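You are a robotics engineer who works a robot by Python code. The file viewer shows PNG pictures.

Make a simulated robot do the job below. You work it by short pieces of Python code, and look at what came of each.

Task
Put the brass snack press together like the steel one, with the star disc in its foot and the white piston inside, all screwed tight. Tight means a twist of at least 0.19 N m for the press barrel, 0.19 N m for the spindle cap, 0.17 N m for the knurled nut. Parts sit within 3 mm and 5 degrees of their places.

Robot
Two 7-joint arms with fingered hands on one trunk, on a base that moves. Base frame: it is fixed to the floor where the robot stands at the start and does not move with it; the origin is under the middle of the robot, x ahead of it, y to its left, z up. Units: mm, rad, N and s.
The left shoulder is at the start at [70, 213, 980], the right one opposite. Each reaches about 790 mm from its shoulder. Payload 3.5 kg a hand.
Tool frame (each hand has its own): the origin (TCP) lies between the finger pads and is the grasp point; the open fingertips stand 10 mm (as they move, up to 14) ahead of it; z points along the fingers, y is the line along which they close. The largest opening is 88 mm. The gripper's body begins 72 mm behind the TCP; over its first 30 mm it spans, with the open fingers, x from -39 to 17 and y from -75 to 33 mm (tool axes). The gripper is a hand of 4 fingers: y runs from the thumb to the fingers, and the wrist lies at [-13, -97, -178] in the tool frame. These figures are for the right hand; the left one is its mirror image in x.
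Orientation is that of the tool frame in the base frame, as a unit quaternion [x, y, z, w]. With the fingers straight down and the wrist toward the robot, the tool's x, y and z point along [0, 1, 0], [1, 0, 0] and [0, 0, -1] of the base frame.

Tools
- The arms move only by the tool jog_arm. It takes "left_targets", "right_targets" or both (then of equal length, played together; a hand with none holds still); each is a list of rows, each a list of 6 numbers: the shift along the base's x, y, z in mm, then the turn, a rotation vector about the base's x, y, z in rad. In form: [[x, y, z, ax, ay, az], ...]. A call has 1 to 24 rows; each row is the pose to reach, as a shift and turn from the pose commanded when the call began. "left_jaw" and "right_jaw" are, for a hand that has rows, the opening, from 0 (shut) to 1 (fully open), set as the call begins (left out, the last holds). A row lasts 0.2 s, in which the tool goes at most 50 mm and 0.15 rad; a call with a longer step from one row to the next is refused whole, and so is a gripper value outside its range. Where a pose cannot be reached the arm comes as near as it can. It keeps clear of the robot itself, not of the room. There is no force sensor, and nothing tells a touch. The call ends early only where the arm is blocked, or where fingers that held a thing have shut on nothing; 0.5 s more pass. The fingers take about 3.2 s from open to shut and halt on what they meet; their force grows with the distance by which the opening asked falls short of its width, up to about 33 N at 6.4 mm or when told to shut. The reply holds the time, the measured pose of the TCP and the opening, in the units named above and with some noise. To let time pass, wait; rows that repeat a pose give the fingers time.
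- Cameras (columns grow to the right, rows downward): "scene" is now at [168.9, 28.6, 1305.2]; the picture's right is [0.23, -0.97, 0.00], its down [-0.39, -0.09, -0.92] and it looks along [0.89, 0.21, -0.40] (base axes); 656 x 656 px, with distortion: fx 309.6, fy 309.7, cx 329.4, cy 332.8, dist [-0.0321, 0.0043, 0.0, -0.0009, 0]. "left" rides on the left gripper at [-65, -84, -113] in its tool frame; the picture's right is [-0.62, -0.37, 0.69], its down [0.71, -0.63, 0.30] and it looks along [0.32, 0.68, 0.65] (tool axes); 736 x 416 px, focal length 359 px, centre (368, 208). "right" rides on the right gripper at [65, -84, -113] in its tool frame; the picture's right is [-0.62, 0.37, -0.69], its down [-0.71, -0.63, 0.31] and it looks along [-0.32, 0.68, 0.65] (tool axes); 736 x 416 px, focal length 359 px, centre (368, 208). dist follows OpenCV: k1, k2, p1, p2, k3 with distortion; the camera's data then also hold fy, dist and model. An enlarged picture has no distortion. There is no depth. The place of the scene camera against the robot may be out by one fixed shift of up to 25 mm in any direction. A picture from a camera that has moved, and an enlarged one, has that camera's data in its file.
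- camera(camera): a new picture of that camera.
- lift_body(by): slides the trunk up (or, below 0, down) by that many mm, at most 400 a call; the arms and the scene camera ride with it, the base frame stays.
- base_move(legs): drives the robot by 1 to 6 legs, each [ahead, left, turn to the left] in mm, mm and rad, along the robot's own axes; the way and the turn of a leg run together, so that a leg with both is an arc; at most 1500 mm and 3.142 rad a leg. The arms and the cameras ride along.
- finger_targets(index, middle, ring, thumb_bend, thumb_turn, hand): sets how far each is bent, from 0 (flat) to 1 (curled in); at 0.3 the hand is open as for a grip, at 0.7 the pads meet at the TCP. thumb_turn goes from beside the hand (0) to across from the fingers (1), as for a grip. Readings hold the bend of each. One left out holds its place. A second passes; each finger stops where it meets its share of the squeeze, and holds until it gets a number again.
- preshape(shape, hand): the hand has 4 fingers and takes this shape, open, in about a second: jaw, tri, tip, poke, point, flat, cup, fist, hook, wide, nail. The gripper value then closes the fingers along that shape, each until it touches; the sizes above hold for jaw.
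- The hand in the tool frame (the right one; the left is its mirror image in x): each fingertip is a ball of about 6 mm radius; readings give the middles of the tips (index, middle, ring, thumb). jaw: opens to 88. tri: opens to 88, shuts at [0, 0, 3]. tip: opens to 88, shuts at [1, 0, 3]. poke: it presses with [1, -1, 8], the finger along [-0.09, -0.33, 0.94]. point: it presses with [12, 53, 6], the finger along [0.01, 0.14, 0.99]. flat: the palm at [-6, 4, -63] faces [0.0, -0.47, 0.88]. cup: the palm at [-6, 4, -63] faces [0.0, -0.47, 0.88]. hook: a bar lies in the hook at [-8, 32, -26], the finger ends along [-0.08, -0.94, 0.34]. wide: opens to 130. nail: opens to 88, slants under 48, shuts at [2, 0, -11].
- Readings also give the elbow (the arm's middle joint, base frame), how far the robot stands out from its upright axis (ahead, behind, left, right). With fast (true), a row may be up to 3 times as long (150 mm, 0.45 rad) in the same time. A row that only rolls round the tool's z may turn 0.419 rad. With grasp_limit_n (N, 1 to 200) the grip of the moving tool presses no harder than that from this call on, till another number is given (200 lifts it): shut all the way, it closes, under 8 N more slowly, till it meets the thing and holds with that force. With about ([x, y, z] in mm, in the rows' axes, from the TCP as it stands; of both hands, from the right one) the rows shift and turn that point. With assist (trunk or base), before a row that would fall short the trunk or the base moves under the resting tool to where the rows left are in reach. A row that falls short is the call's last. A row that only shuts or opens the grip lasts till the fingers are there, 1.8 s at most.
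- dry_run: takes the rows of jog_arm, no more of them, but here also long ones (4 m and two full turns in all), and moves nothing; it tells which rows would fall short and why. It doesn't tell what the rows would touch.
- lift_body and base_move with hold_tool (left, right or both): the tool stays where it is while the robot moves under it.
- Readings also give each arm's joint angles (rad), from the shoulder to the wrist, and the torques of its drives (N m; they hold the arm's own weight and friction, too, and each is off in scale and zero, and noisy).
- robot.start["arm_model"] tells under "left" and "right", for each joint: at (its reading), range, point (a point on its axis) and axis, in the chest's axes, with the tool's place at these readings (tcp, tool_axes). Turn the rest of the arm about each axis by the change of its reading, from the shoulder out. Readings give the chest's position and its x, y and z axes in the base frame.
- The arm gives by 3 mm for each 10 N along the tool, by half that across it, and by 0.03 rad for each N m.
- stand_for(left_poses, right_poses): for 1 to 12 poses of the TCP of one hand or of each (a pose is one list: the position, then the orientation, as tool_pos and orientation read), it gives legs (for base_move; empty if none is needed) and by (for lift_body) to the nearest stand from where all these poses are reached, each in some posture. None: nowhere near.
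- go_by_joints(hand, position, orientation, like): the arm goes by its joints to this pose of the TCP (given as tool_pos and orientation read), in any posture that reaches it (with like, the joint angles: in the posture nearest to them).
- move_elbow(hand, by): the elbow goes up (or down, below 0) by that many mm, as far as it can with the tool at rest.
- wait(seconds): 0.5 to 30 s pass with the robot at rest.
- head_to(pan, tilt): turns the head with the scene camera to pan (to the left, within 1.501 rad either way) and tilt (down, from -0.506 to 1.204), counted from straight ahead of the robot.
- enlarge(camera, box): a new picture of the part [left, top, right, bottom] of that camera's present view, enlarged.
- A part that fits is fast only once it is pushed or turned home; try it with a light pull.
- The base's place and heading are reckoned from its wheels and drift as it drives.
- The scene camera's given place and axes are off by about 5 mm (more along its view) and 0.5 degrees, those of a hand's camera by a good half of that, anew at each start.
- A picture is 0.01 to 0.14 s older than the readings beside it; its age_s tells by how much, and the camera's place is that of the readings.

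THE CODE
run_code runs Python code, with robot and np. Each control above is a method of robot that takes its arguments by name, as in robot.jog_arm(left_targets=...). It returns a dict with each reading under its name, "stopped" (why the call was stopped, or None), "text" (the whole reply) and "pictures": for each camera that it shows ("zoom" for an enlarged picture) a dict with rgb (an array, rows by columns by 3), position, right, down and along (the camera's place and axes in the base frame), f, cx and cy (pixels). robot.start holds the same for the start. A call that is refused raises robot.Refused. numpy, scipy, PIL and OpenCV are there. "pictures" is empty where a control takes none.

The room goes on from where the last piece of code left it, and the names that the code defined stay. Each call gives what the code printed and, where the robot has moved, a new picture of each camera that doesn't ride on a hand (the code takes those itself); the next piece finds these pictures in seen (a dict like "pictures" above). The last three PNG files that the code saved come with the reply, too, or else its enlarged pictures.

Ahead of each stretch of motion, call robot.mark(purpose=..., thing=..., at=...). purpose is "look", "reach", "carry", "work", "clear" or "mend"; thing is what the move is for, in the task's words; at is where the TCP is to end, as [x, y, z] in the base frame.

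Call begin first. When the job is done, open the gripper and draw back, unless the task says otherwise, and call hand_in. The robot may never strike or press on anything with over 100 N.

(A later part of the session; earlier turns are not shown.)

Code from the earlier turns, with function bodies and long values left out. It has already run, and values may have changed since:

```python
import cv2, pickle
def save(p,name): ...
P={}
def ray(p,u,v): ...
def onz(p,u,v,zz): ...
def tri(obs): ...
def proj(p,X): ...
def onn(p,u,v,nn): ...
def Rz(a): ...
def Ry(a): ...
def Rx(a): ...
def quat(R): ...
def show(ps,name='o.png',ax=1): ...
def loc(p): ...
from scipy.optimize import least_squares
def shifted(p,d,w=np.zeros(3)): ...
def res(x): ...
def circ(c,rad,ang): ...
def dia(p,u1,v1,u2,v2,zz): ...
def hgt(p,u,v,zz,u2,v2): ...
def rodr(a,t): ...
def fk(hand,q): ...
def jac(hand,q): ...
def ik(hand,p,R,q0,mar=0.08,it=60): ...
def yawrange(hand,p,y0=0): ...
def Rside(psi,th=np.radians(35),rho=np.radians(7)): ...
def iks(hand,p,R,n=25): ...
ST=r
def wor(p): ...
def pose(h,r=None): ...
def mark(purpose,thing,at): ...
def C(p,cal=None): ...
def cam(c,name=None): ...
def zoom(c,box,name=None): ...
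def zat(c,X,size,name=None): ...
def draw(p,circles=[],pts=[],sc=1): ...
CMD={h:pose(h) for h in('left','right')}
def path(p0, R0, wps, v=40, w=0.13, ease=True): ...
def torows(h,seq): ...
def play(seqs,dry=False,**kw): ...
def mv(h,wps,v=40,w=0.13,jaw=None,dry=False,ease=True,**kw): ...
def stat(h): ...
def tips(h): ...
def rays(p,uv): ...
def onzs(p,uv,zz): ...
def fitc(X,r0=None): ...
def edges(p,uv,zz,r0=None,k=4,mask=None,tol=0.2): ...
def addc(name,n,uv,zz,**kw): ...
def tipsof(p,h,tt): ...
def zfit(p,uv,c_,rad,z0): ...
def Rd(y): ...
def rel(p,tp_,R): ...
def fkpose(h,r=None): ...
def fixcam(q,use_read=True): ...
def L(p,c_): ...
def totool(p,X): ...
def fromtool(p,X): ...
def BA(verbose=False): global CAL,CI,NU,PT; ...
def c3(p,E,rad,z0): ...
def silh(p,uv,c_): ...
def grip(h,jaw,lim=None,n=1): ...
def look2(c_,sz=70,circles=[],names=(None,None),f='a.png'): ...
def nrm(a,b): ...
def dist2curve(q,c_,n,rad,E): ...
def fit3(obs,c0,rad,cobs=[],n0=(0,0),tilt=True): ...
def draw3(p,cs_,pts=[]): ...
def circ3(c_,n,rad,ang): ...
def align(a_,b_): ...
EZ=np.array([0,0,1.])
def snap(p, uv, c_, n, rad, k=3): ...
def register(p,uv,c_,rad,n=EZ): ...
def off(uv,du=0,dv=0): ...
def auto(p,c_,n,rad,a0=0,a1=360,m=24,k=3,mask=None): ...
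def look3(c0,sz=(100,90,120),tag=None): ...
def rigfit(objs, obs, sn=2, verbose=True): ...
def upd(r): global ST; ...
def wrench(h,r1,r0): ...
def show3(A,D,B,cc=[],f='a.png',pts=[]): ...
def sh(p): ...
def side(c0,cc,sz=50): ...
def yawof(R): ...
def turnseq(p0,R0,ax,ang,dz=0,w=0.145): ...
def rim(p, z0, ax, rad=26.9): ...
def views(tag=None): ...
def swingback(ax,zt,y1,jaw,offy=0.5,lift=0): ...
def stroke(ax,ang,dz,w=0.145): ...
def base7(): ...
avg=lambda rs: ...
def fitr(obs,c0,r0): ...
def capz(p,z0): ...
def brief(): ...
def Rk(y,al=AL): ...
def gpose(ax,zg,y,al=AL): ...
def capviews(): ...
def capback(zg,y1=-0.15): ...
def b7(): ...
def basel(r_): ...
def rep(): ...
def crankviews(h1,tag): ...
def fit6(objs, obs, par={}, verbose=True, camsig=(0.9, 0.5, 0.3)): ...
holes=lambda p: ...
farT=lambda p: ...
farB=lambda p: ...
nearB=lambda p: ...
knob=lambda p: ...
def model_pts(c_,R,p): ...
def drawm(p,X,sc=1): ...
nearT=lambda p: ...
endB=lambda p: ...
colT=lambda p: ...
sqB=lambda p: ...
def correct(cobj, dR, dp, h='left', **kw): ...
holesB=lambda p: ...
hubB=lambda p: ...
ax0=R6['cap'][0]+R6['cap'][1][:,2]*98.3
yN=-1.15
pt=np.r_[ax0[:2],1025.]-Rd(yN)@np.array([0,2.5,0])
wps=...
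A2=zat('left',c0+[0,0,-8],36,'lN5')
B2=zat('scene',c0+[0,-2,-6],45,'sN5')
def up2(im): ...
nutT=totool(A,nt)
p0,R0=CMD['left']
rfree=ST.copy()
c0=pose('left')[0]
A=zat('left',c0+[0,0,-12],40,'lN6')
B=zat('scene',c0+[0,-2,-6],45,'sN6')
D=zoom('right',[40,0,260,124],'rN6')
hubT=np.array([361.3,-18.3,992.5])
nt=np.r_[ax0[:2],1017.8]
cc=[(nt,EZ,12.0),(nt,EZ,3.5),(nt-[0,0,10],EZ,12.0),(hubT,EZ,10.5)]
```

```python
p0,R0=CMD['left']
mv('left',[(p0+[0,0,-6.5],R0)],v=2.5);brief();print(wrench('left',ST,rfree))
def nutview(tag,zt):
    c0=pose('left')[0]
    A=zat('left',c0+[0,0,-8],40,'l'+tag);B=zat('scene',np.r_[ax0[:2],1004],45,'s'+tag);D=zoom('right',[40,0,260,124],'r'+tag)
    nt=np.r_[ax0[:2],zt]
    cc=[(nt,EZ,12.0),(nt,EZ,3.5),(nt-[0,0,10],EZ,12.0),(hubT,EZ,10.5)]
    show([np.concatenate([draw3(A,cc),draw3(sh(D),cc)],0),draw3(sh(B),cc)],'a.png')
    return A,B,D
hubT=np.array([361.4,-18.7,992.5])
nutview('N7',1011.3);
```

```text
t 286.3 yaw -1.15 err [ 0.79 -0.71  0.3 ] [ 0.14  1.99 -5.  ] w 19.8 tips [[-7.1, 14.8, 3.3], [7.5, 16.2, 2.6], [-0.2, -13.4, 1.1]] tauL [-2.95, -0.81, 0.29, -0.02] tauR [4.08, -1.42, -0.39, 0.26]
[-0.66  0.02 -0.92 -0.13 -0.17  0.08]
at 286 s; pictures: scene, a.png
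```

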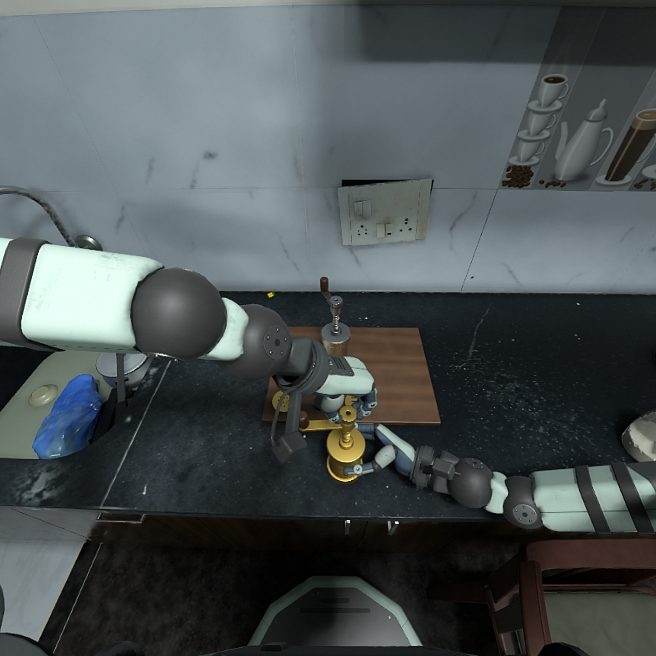

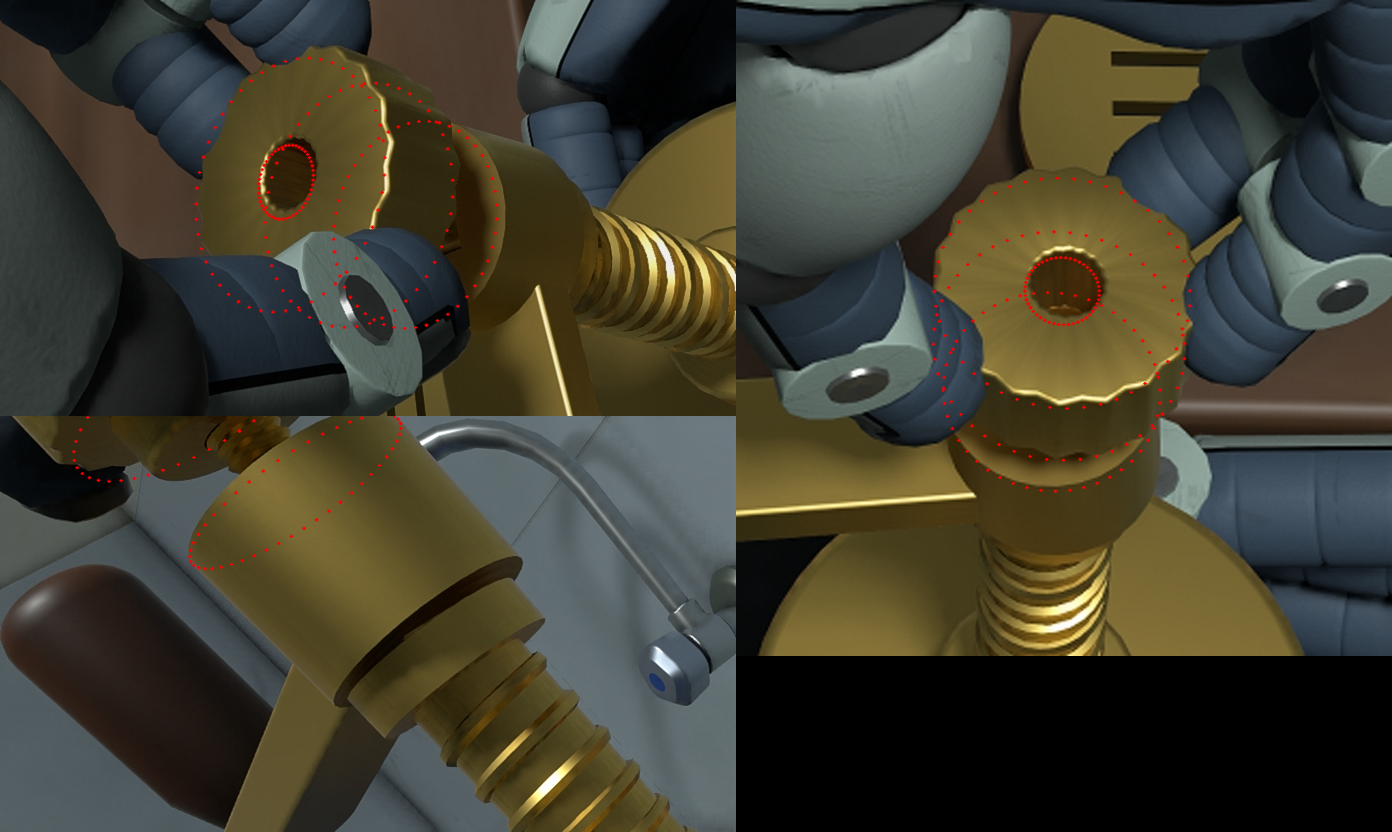

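```python
rfree=ST.copy()
p0,R0=CMD['left']
mv('left',[(p0+[-0.2,0,-3.2],R0)],v=1.7);brief();print(wrench('left',ST,rfree))
nutview('N8',1008.1);
```

```text
t 286.9 yaw -1.15 err [ 0.74 -1.5   1.4 ] [ 0.  0. -5.] w 19.6 tips [[-7.1, 14.8, 3.3], [7.5, 16.2, 2.6], [-0.2, -13.4, 1.1]] tauL [-3.37, -0.92, 0.12, -0.01] tauR [3.96, -1.27, -0.59, 0.28]
[ 0.77 -2.5  -1.52  0.29  0.19 -0.06]
at 287 s; pictures: scene, a.png
```

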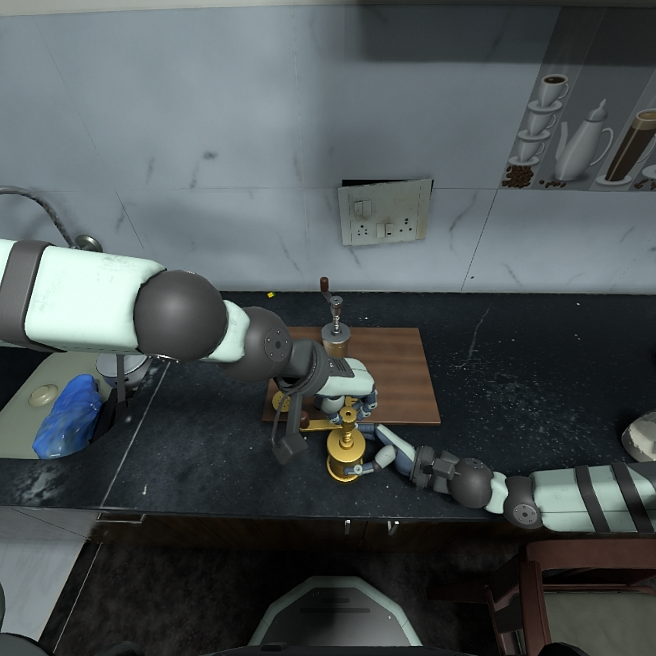

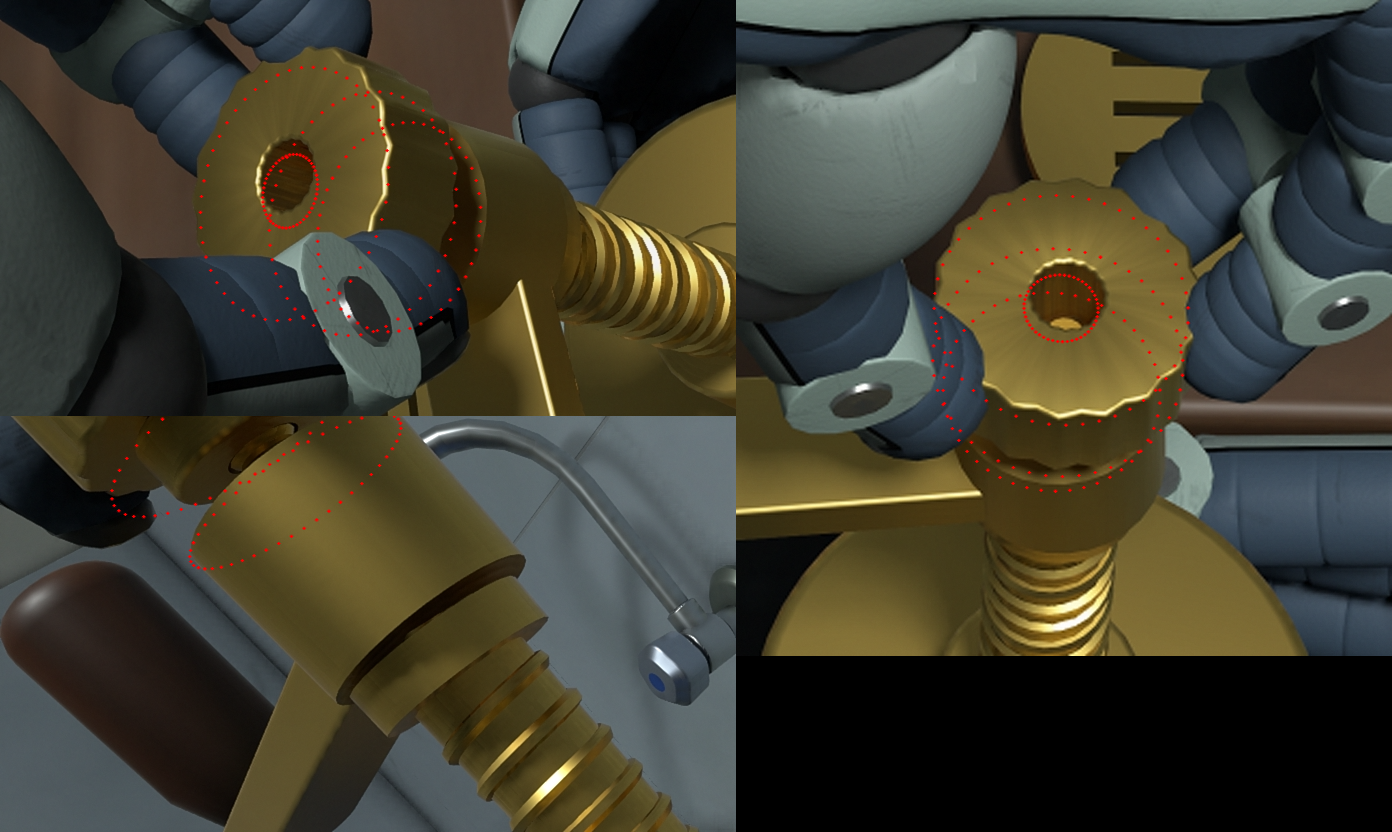

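```python
p0,R0=CMD['left'];print(nutT,p0,p0+R0@nutT)
axN=p0+R0@nutT
seq=turnseq(p0,R0,axN,-1.95,-0.5)
mark('work','knurled nut',seq[-1][0])
play({'left':seq});brief();print(wrench('left',ST,rfree))
nutview('N9',1008.6);
```

```text
[ 0.98  2.95 -1.02] [ 358.    -16.59 1006.8 ] [ 360.1   -18.89 1007.82]
t 290.3 yaw -3.1 err [-1.22 -0.32  1.5 ] [ 5.47 -1.44  1.88] w 19.4 tips [[-7.1, 14.8, 3.3], [7.1, 15.9, 2.3], [-0.5, -14.1, 1.8]] tauL [-4.36, -0.49, 0.16, -0.12] tauR [4.07, -0.98, -0.54, 0.22]
[ 5.24  5.56  4.33 -0.39  0.16 -0.01]
at 290 s; pictures: scene, a.png
```

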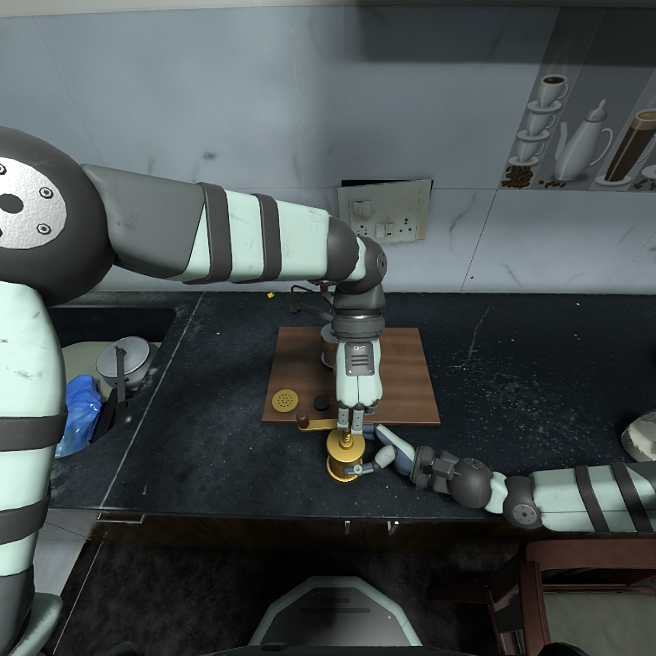

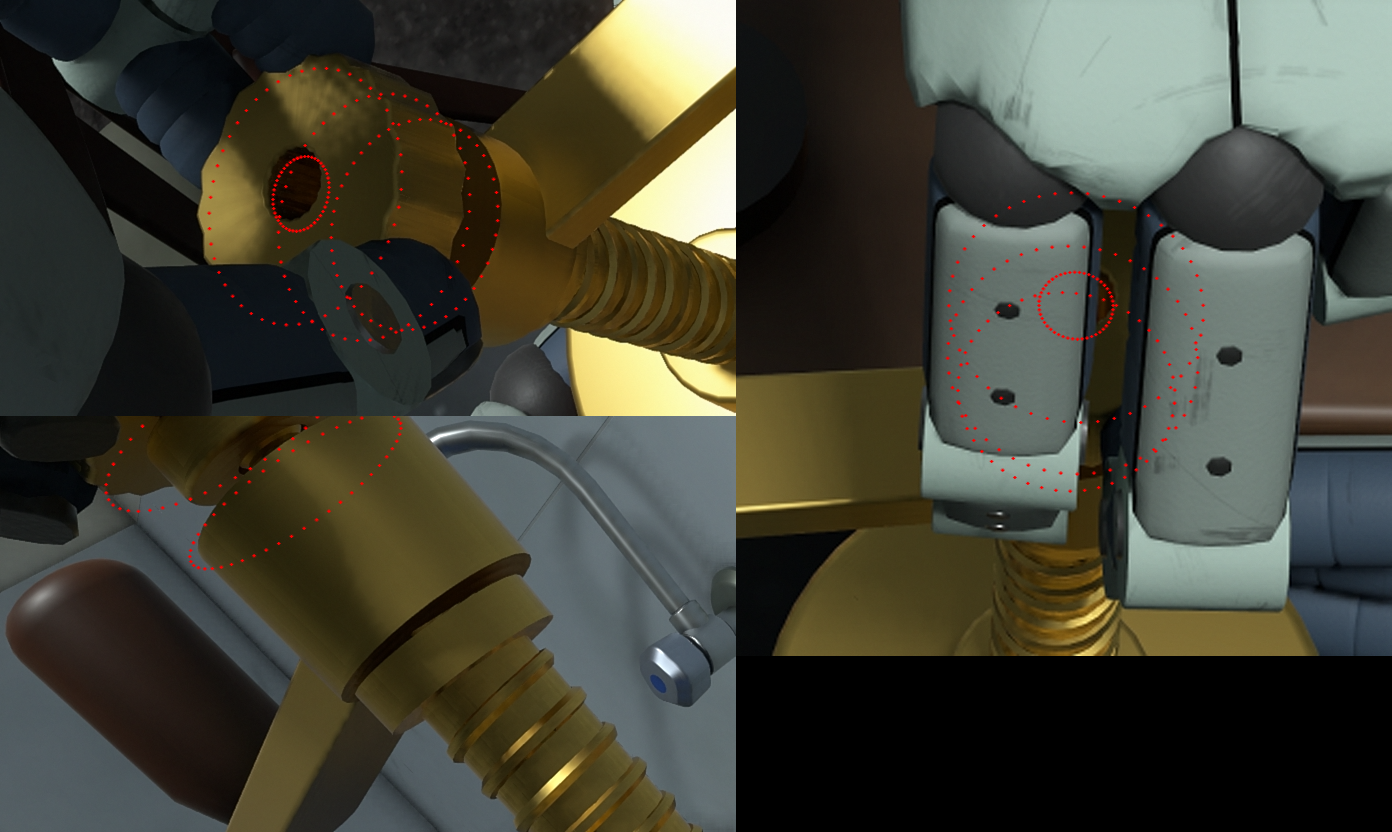

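```python
axN=np.array([361.0,-19.4,1007.]);turned=1.95
def nutback(zt,y1=-0.12):
    mark('work','knurled nut',np.r_[axN[:2],zt])
    swingback(axN,zt,y1,33,offy=2.3)
def gapshot(tag): return zoom('right',[66,0,172,60],'g'+tag)
G=[(turned,gapshot('0'))]
nutback(1007.3);brief();G.append((turned,gapshot('1')))
nutview('N10',1008.7);
show([G[0][1]['rgb'],G[1][1]['rgb']],'b.png')
```

```text
t 293.5 yaw -0.12 err [-0.85 -1.49  0.4 ] [ 2.67 -0.94 -0.51] w 31.2 tips [[-7.6, 22.7, 4.0], [7.0, 21.5, 2.7], [-0.2, -22.9, 3.2]] tauL [-3.7, 0.31, 0.34, -0.06] tauR [3.95, -1.19, -0.37, 0.27]
at 293 s; pictures: scene, a.png, b.png
```

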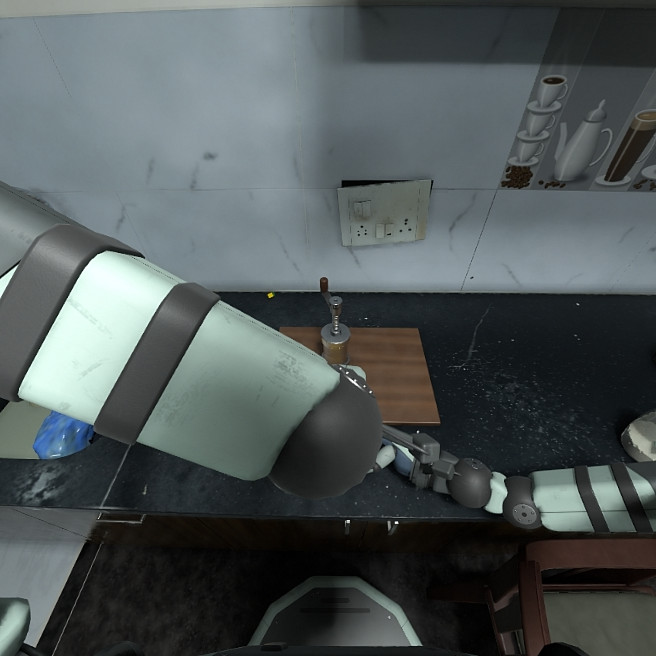

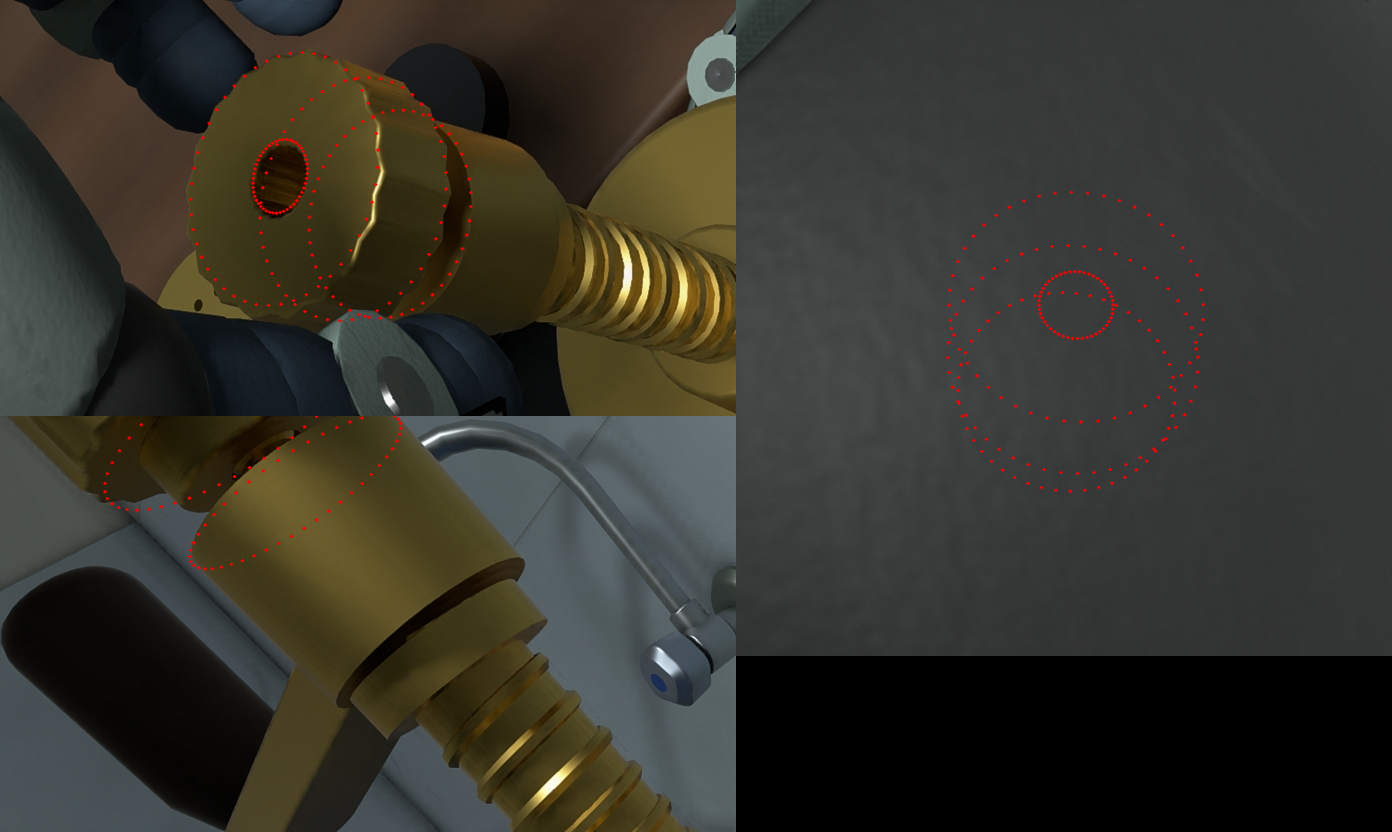

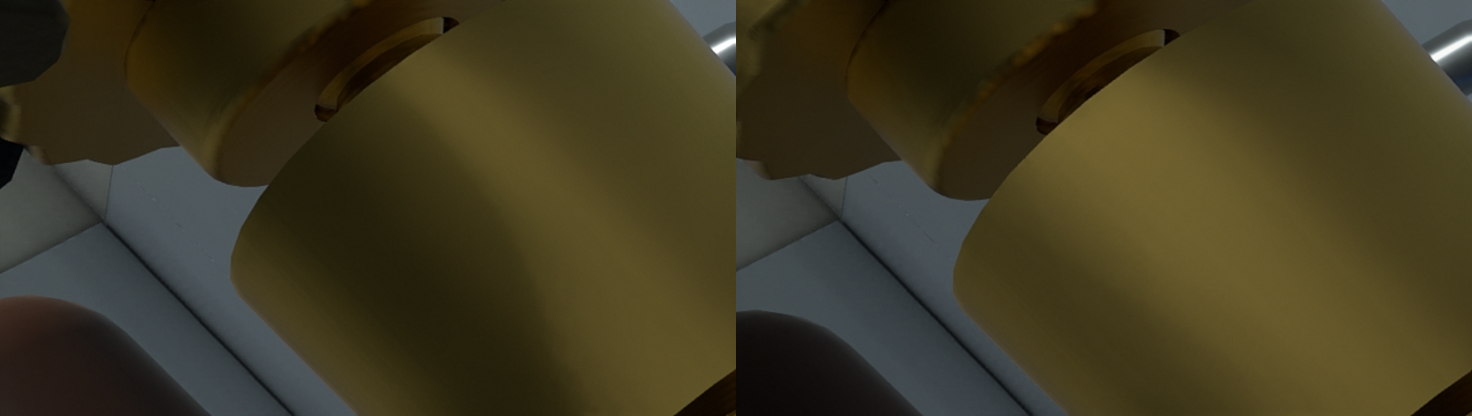

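```python
grip('left',14/88,18);brief()
seq=turnseq(*CMD['left'],axN,-2.98,-0.65);mark('work','knurled nut',seq[-1][0])
play({'left':seq});brief();turned+=2.98
G.append((turned,gapshot('2')))
nutview('N11',1008.1);
show([G[-2][1]['rgb'],G[-1][1]['rgb']],'b.png')
```

```text
t 295.5 yaw -0.12 err [-1.14 -1.19  0.1 ] [ 3.61  1.73 -0.51] w 18.9 tips [[-6.9, 14.5, 2.1], [7.9, 15.5, 3.2], [-0.5, -15.6, 2.2]] tauL [-3.48, 0.69, 0.31, -0.05] tauR [3.36, -1.31, -0.04, 0.23]
t 300.4 yaw -3.1 err [-0.    0.96  0.65] [-0.28  4.46 -2.59] w 17.1 tips [[-6.8, 13.1, 3.1], [8.0, 14.9, 2.8], [-0.5, -15.6, 2.2]] tauL [-4.8, -0.52, 0.01, -0.04] tauR [4.31, -0.5, -0.67, 0.14]
at 300 s; pictures: scene, a.png, b.png
```

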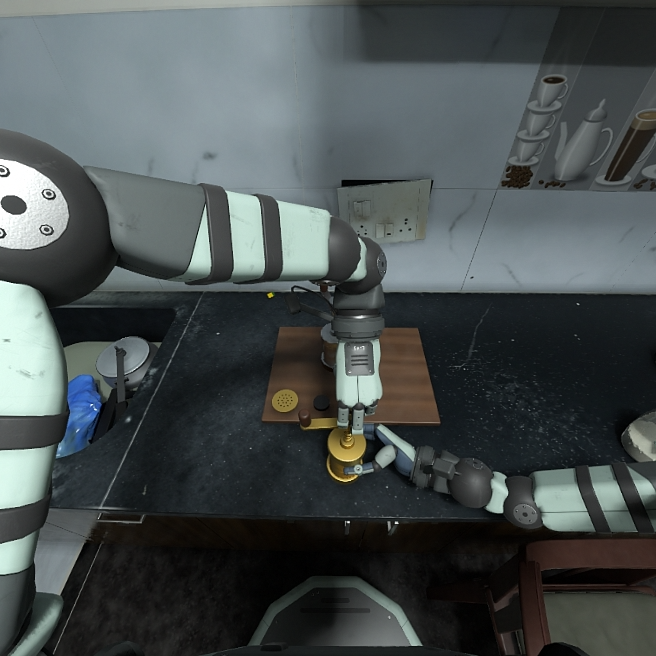

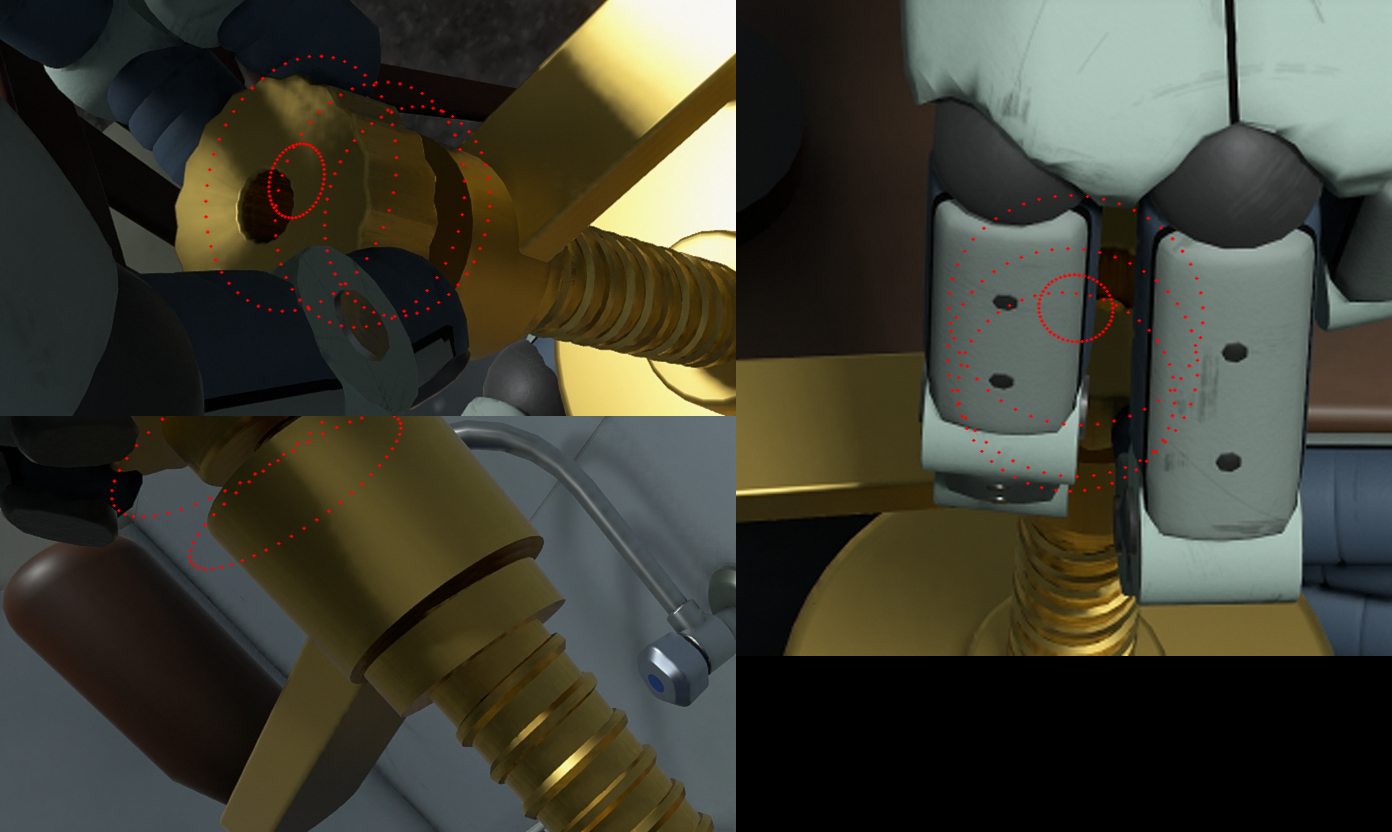

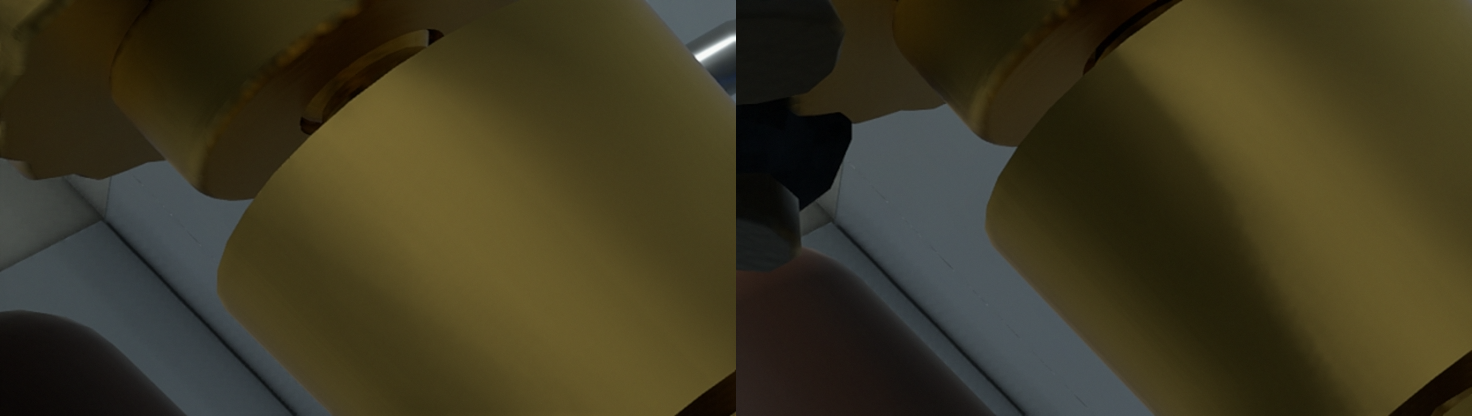

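```python
axN=np.array([361.6,-18.2,1007.])
def nutback(zt,y1=-0.12):
    mark('work','knurled nut',np.r_[axN[:2],zt])
    swingback(axN,zt,y1,33,offy=0.6)
nutback(1006.8);brief();G.append((turned,gapshot('3')))
nutview('N12',1008.1);
show([G[1][1]['rgb'],G[-1][1]['rgb']],'b.png')
```

```text
t 304.2 yaw -0.12 err [-0.87 -0.36 -1.4 ] [ 3.53 -2.74 -0.51] w 34.6 tips [[-7.1, 21.7, 3.1], [7.6, 22.7, 3.2], [-0.3, -23.8, 1.9]] tauL [-3.29, 0.37, 0.41, 0.04] tauR [3.65, -1.7, -0.22, 0.24]
at 304 s; pictures: scene, a.png, b.png
```

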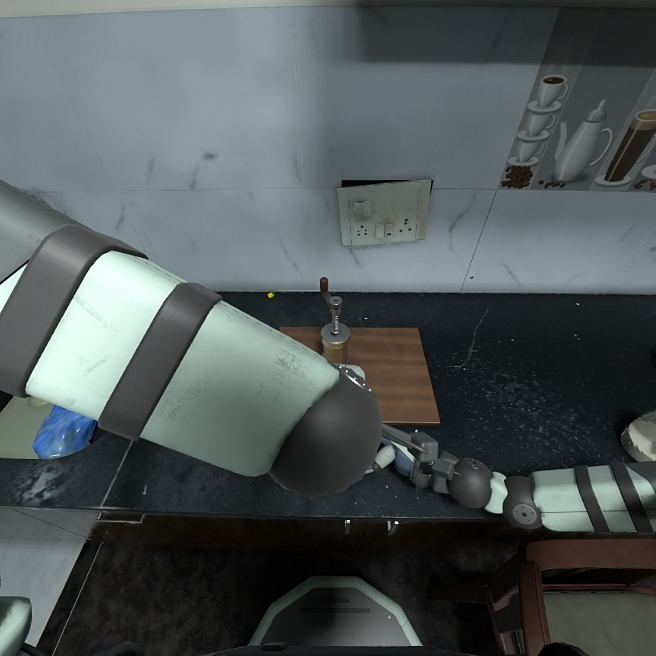

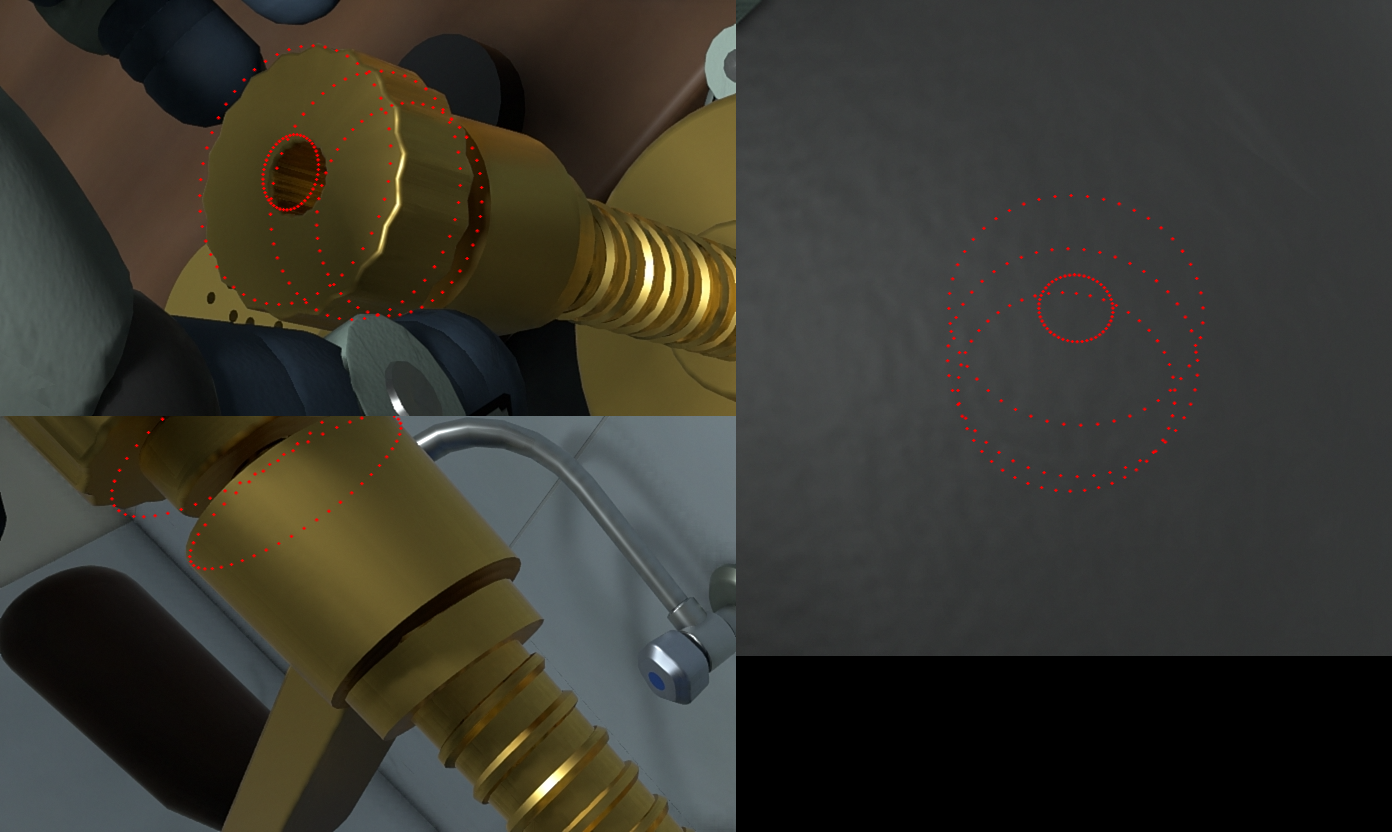

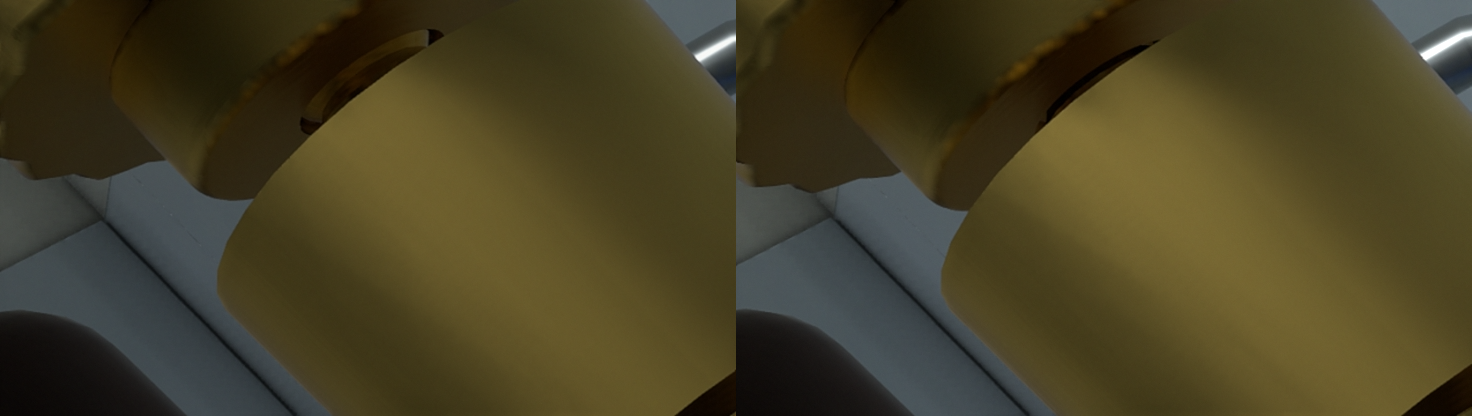

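```python
def gapfit(p,Eh,Eb,Ei=None):
    q=C(sh(p))
    def f(x):
        ch=np.array([x[0],x[1]+0.4,992.5]);cb=np.array([x[0],x[1],992.5+x[2]])
        r=[dist2curve(q,ch,EZ,10.5,np.array(Eh,float)),dist2curve(q,cb,EZ,x[3],np.array(Eb,float))]
        if Ei: r.append(dist2curve(q,cb,EZ,3.4,np.array(Ei,float)))
        return np.concatenate(r)
    o=least_squares(f,[361.4,-19,2,7.5]);return o.x,np.round(o.fun,2)
print(gapfit(G[1][1],[(218,275),(232,232),(256,198),(320,133),(400,68),(443,38)],[(225,200),(203,185),(210,150),(250,95),(310,42),(352,14)]))
print(gapfit(G[-1][1],[(206,275),(215,240),(235,208),(303,130),(384,65),(420,42)],[(218,210),(200,195),(215,152),(262,92),(330,36),(375,8)]))
```

```text
(array([361.39, -21.08,   2.61,   8.55]), array([-0.02,  0.06,  0.06,  0.06, -0.04, -0.12,  0.09, -0.08, -0.05, -0.03,  0.03,  0.12]))
(array([360.74, -22.1 ,   2.02,   8.69]), array([-0.05,  0.09,  0.12, -0.03, -0.08, -0.06,  0.09, -0.12,  0.01, -0.04,  0.02,  0.11]))
at 304 s; pictures: none, as the robot has not moved
```

```python
grip('left',14/88,15);brief()
seq=turnseq(*CMD['left'],axN,-2.98,-0.6);mark('work','knurled nut',seq[-1][0])
play({'left':seq});brief();turned+=2.98
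G.append((turned,gapshot('4')))
nutview('N13',1007.5);
show([G[-2][1]['rgb'],G[-1][1]['rgb']],'b.png')
```

```text
t 305.5 yaw -0.12 err [-1.02 -0.04 -1.4 ] [ 3.53 -2.74 -0.51] w 21.0 tips [[-6.9, 15.0, 3.2], [7.1, 14.4, 2.7], [-0.3, -16.0, 1.7]] tauL [-3.92, 0.46, 0.56, 0.07] tauR [3.97, -1.31, -0.45, 0.2]
t 310.3 yaw -3.1 err [ 0.9  -0.28  0.5 ] [ 0.   0.  -5.3] w 17.2 tips [[-7.2, 13.7, 3.2], [6.8, 14.0, 3.6], [0.3, -15.0, 1.6]] tauL [-4.43, -0.2, -0.31, -0.05] tauR [3.87, -1.05, -0.63, 0.29]
at 310 s; pictures: scene, a.png, b.png
```

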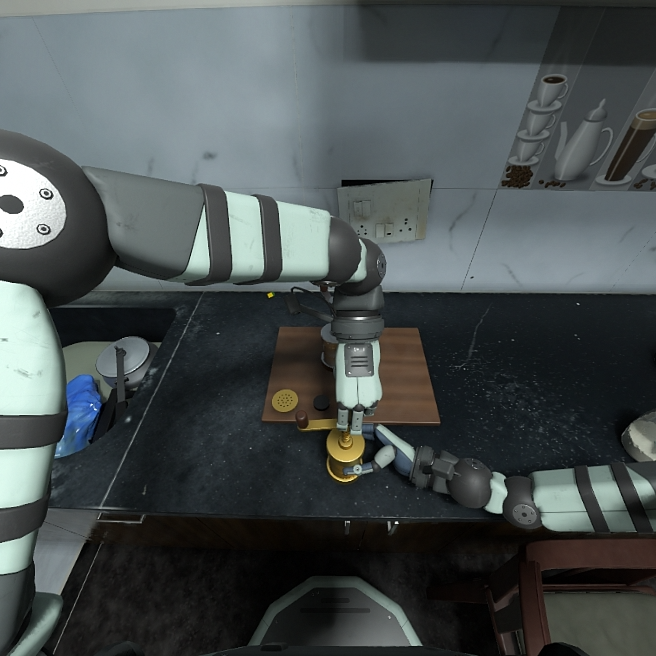

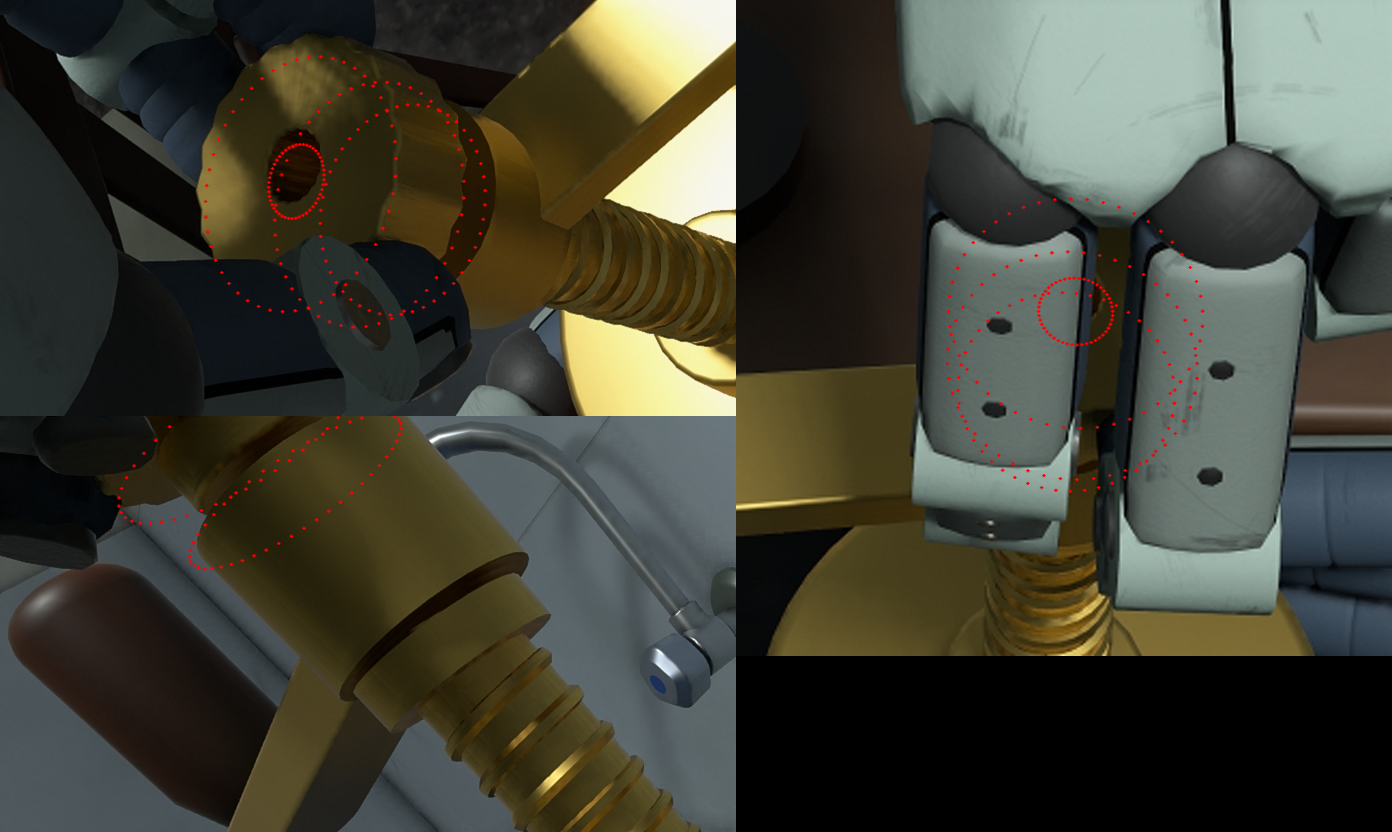

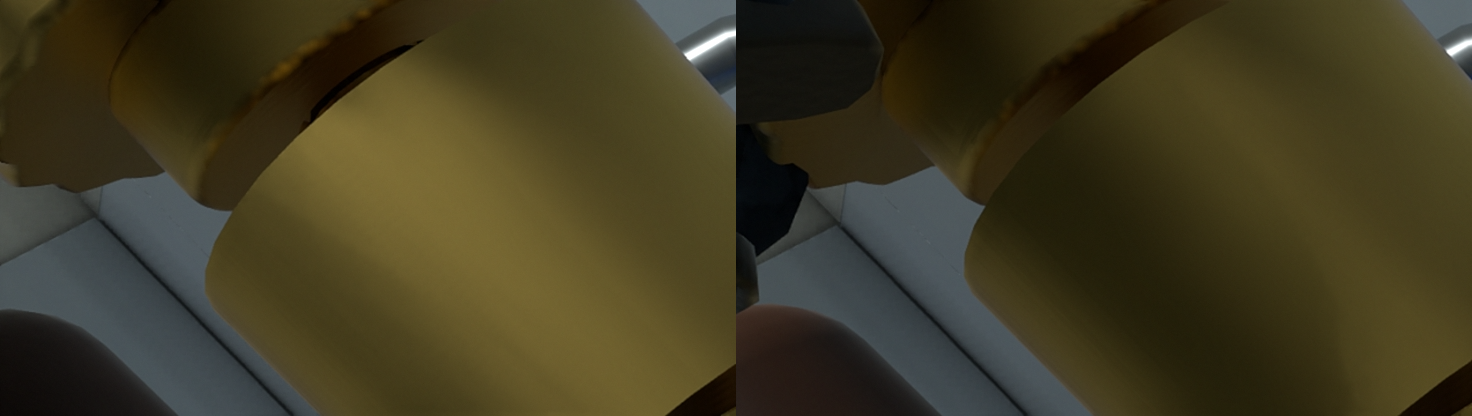

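```python
axN=np.array([361.4,-18.2,1007.])
nutback(1006.4);brief();G.append((turned,gapshot('5')))
grip('left',14/88,15);brief()
seq=turnseq(*CMD['left'],axN,-2.98,-0.6);mark('work','knurled nut',seq[-1][0])
play({'left':seq});brief();turned+=2.98
G.append((turned,gapshot('6')));print(turned)
nutview('N14',1006.9);
show([G[-2][1]['rgb'],G[-1][1]['rgb']],'b.png')
```

```text
t 314.4 yaw -0.12 err [-1.17 -0.41  0.4 ] [-2.67  0.94  3.94] w 33.8 tips [[-8.4, 21.8, 2.7], [6.8, 21.1, 2.9], [-0.2, -23.2, 1.8]] tauL [-3.27, 0.3, 0.41, -0.06] tauR [3.97, -1.3, -0.34, 0.21]
t 315.9 yaw -0.12 err [-1.22 -0.49  0.6 ] [-2.67  0.94  1.18] w 17.5 tips [[-7.7, 14.2, 2.2], [8.6, 13.8, 2.7], [0.0, -14.7, 2.1]] tauL [-3.77, 0.48, 0.29, -0.04] tauR [3.7, -1.49, -0.48, 0.23]
t 320.8 yaw -3.1 err [-1.23 -0.24 -0.8 ] [-1.01  1.73 -5.3 ] w 18.1 tips [[-7.7, 14.2, 2.2], [8.6, 13.8, 2.7], [1.3, -14.9, 2.2]] tauL [-5.19, -0.21, -0.34, 0.01] tauR [4.01, -1.02, -0.45, 0.23]
10.89
at 321 s; pictures: scene, a.png, b.png
```

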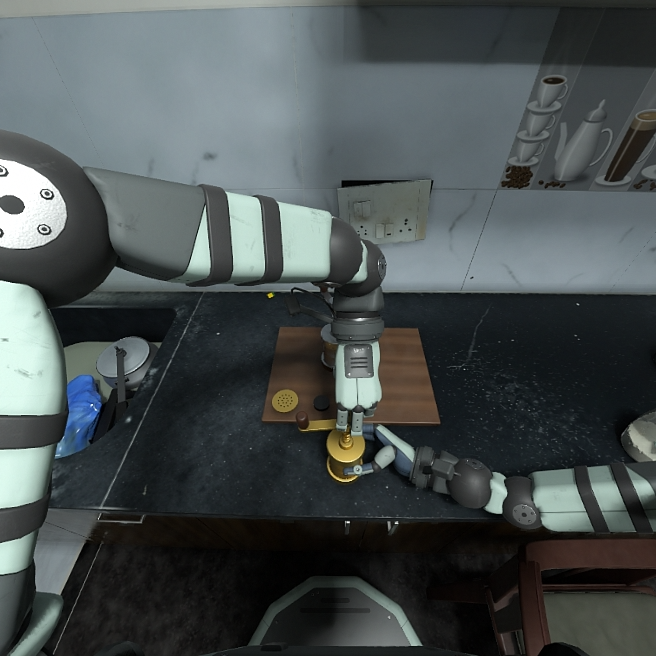

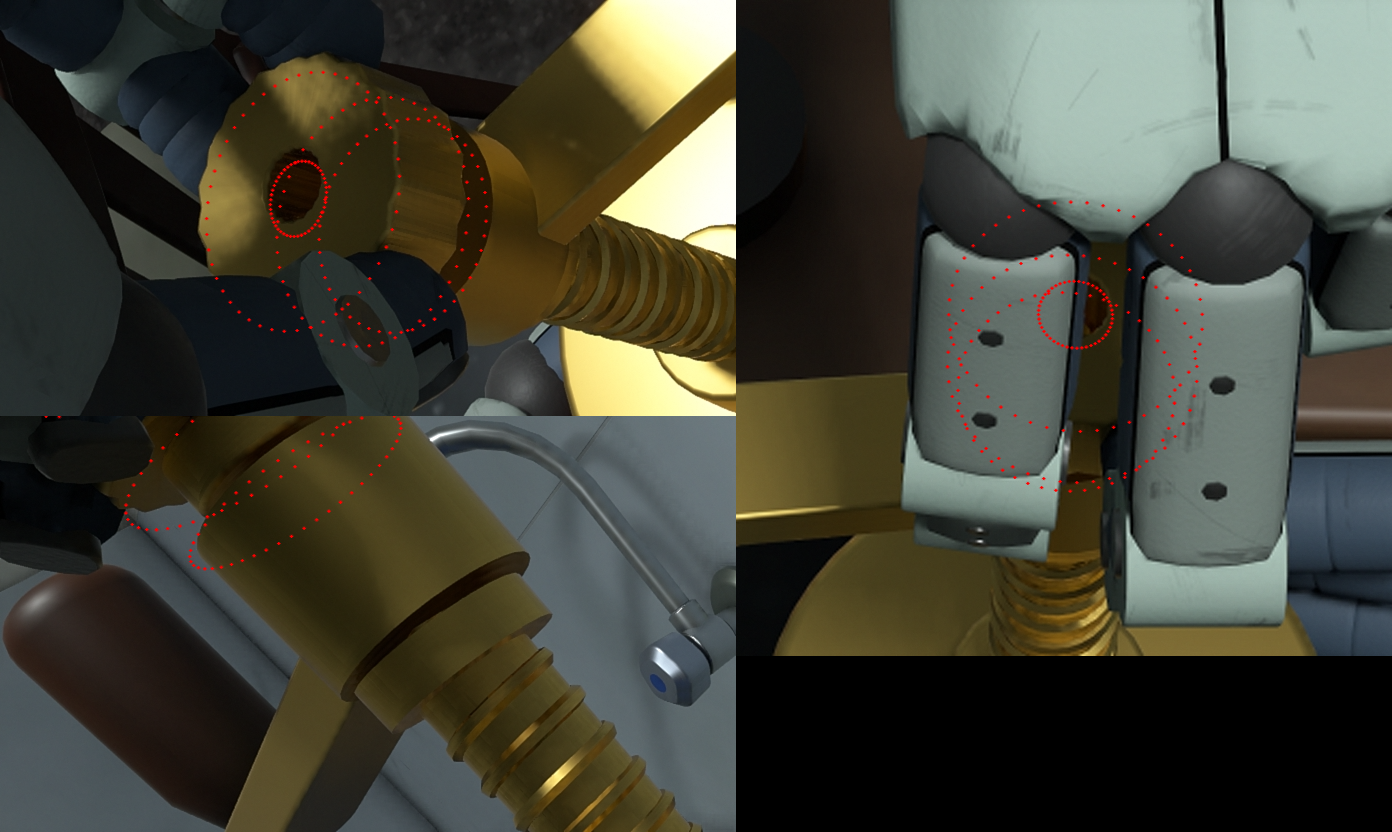

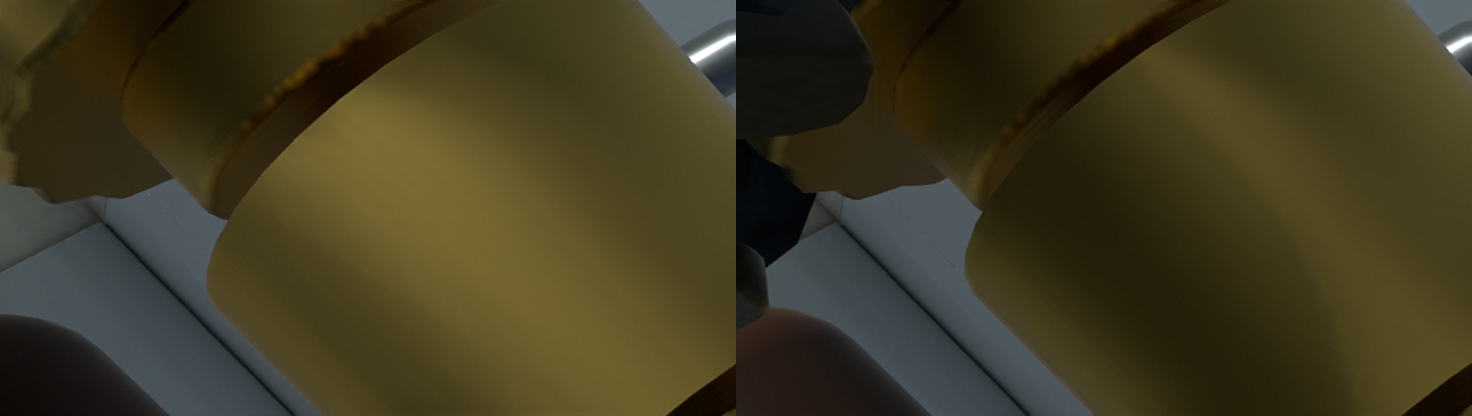

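```python
print(gapfit(G[-2][1],[(207,275),(218,236),(240,203),(303,133),(384,66),(440,32)],[(215,205),(225,160),(272,100),(340,45),(405,4)]))
print(gapfit(G[-1][1],[(229,265),(240,225),(262,192),(325,121),(405,55),(480,7)],[(243,200),(255,160),(305,92),(374,42),(430,6)]))
def br(p):return np.clip(p['rgb'].astype(float)**0.75*6,0,255).astype(np.uint8)
show([up2(br(G[-1][1]))],'a.png')
```

```text
(array([360.82, -21.97,   1.71,   8.58]), array([-0.05,  0.07,  0.1 ,  0.  , -0.1 , -0.03,  0.01, -0.02, -0.07,  0.01,  0.07]))
(array([361.76, -22.11,   1.3 ,   8.67]), array([-0.08,  0.09,  0.13,  0.01, -0.08, -0.11,  0.  ,  0.02, -0.18,  0.06,  0.1 ]))
at 321 s; pictures: a.png
```

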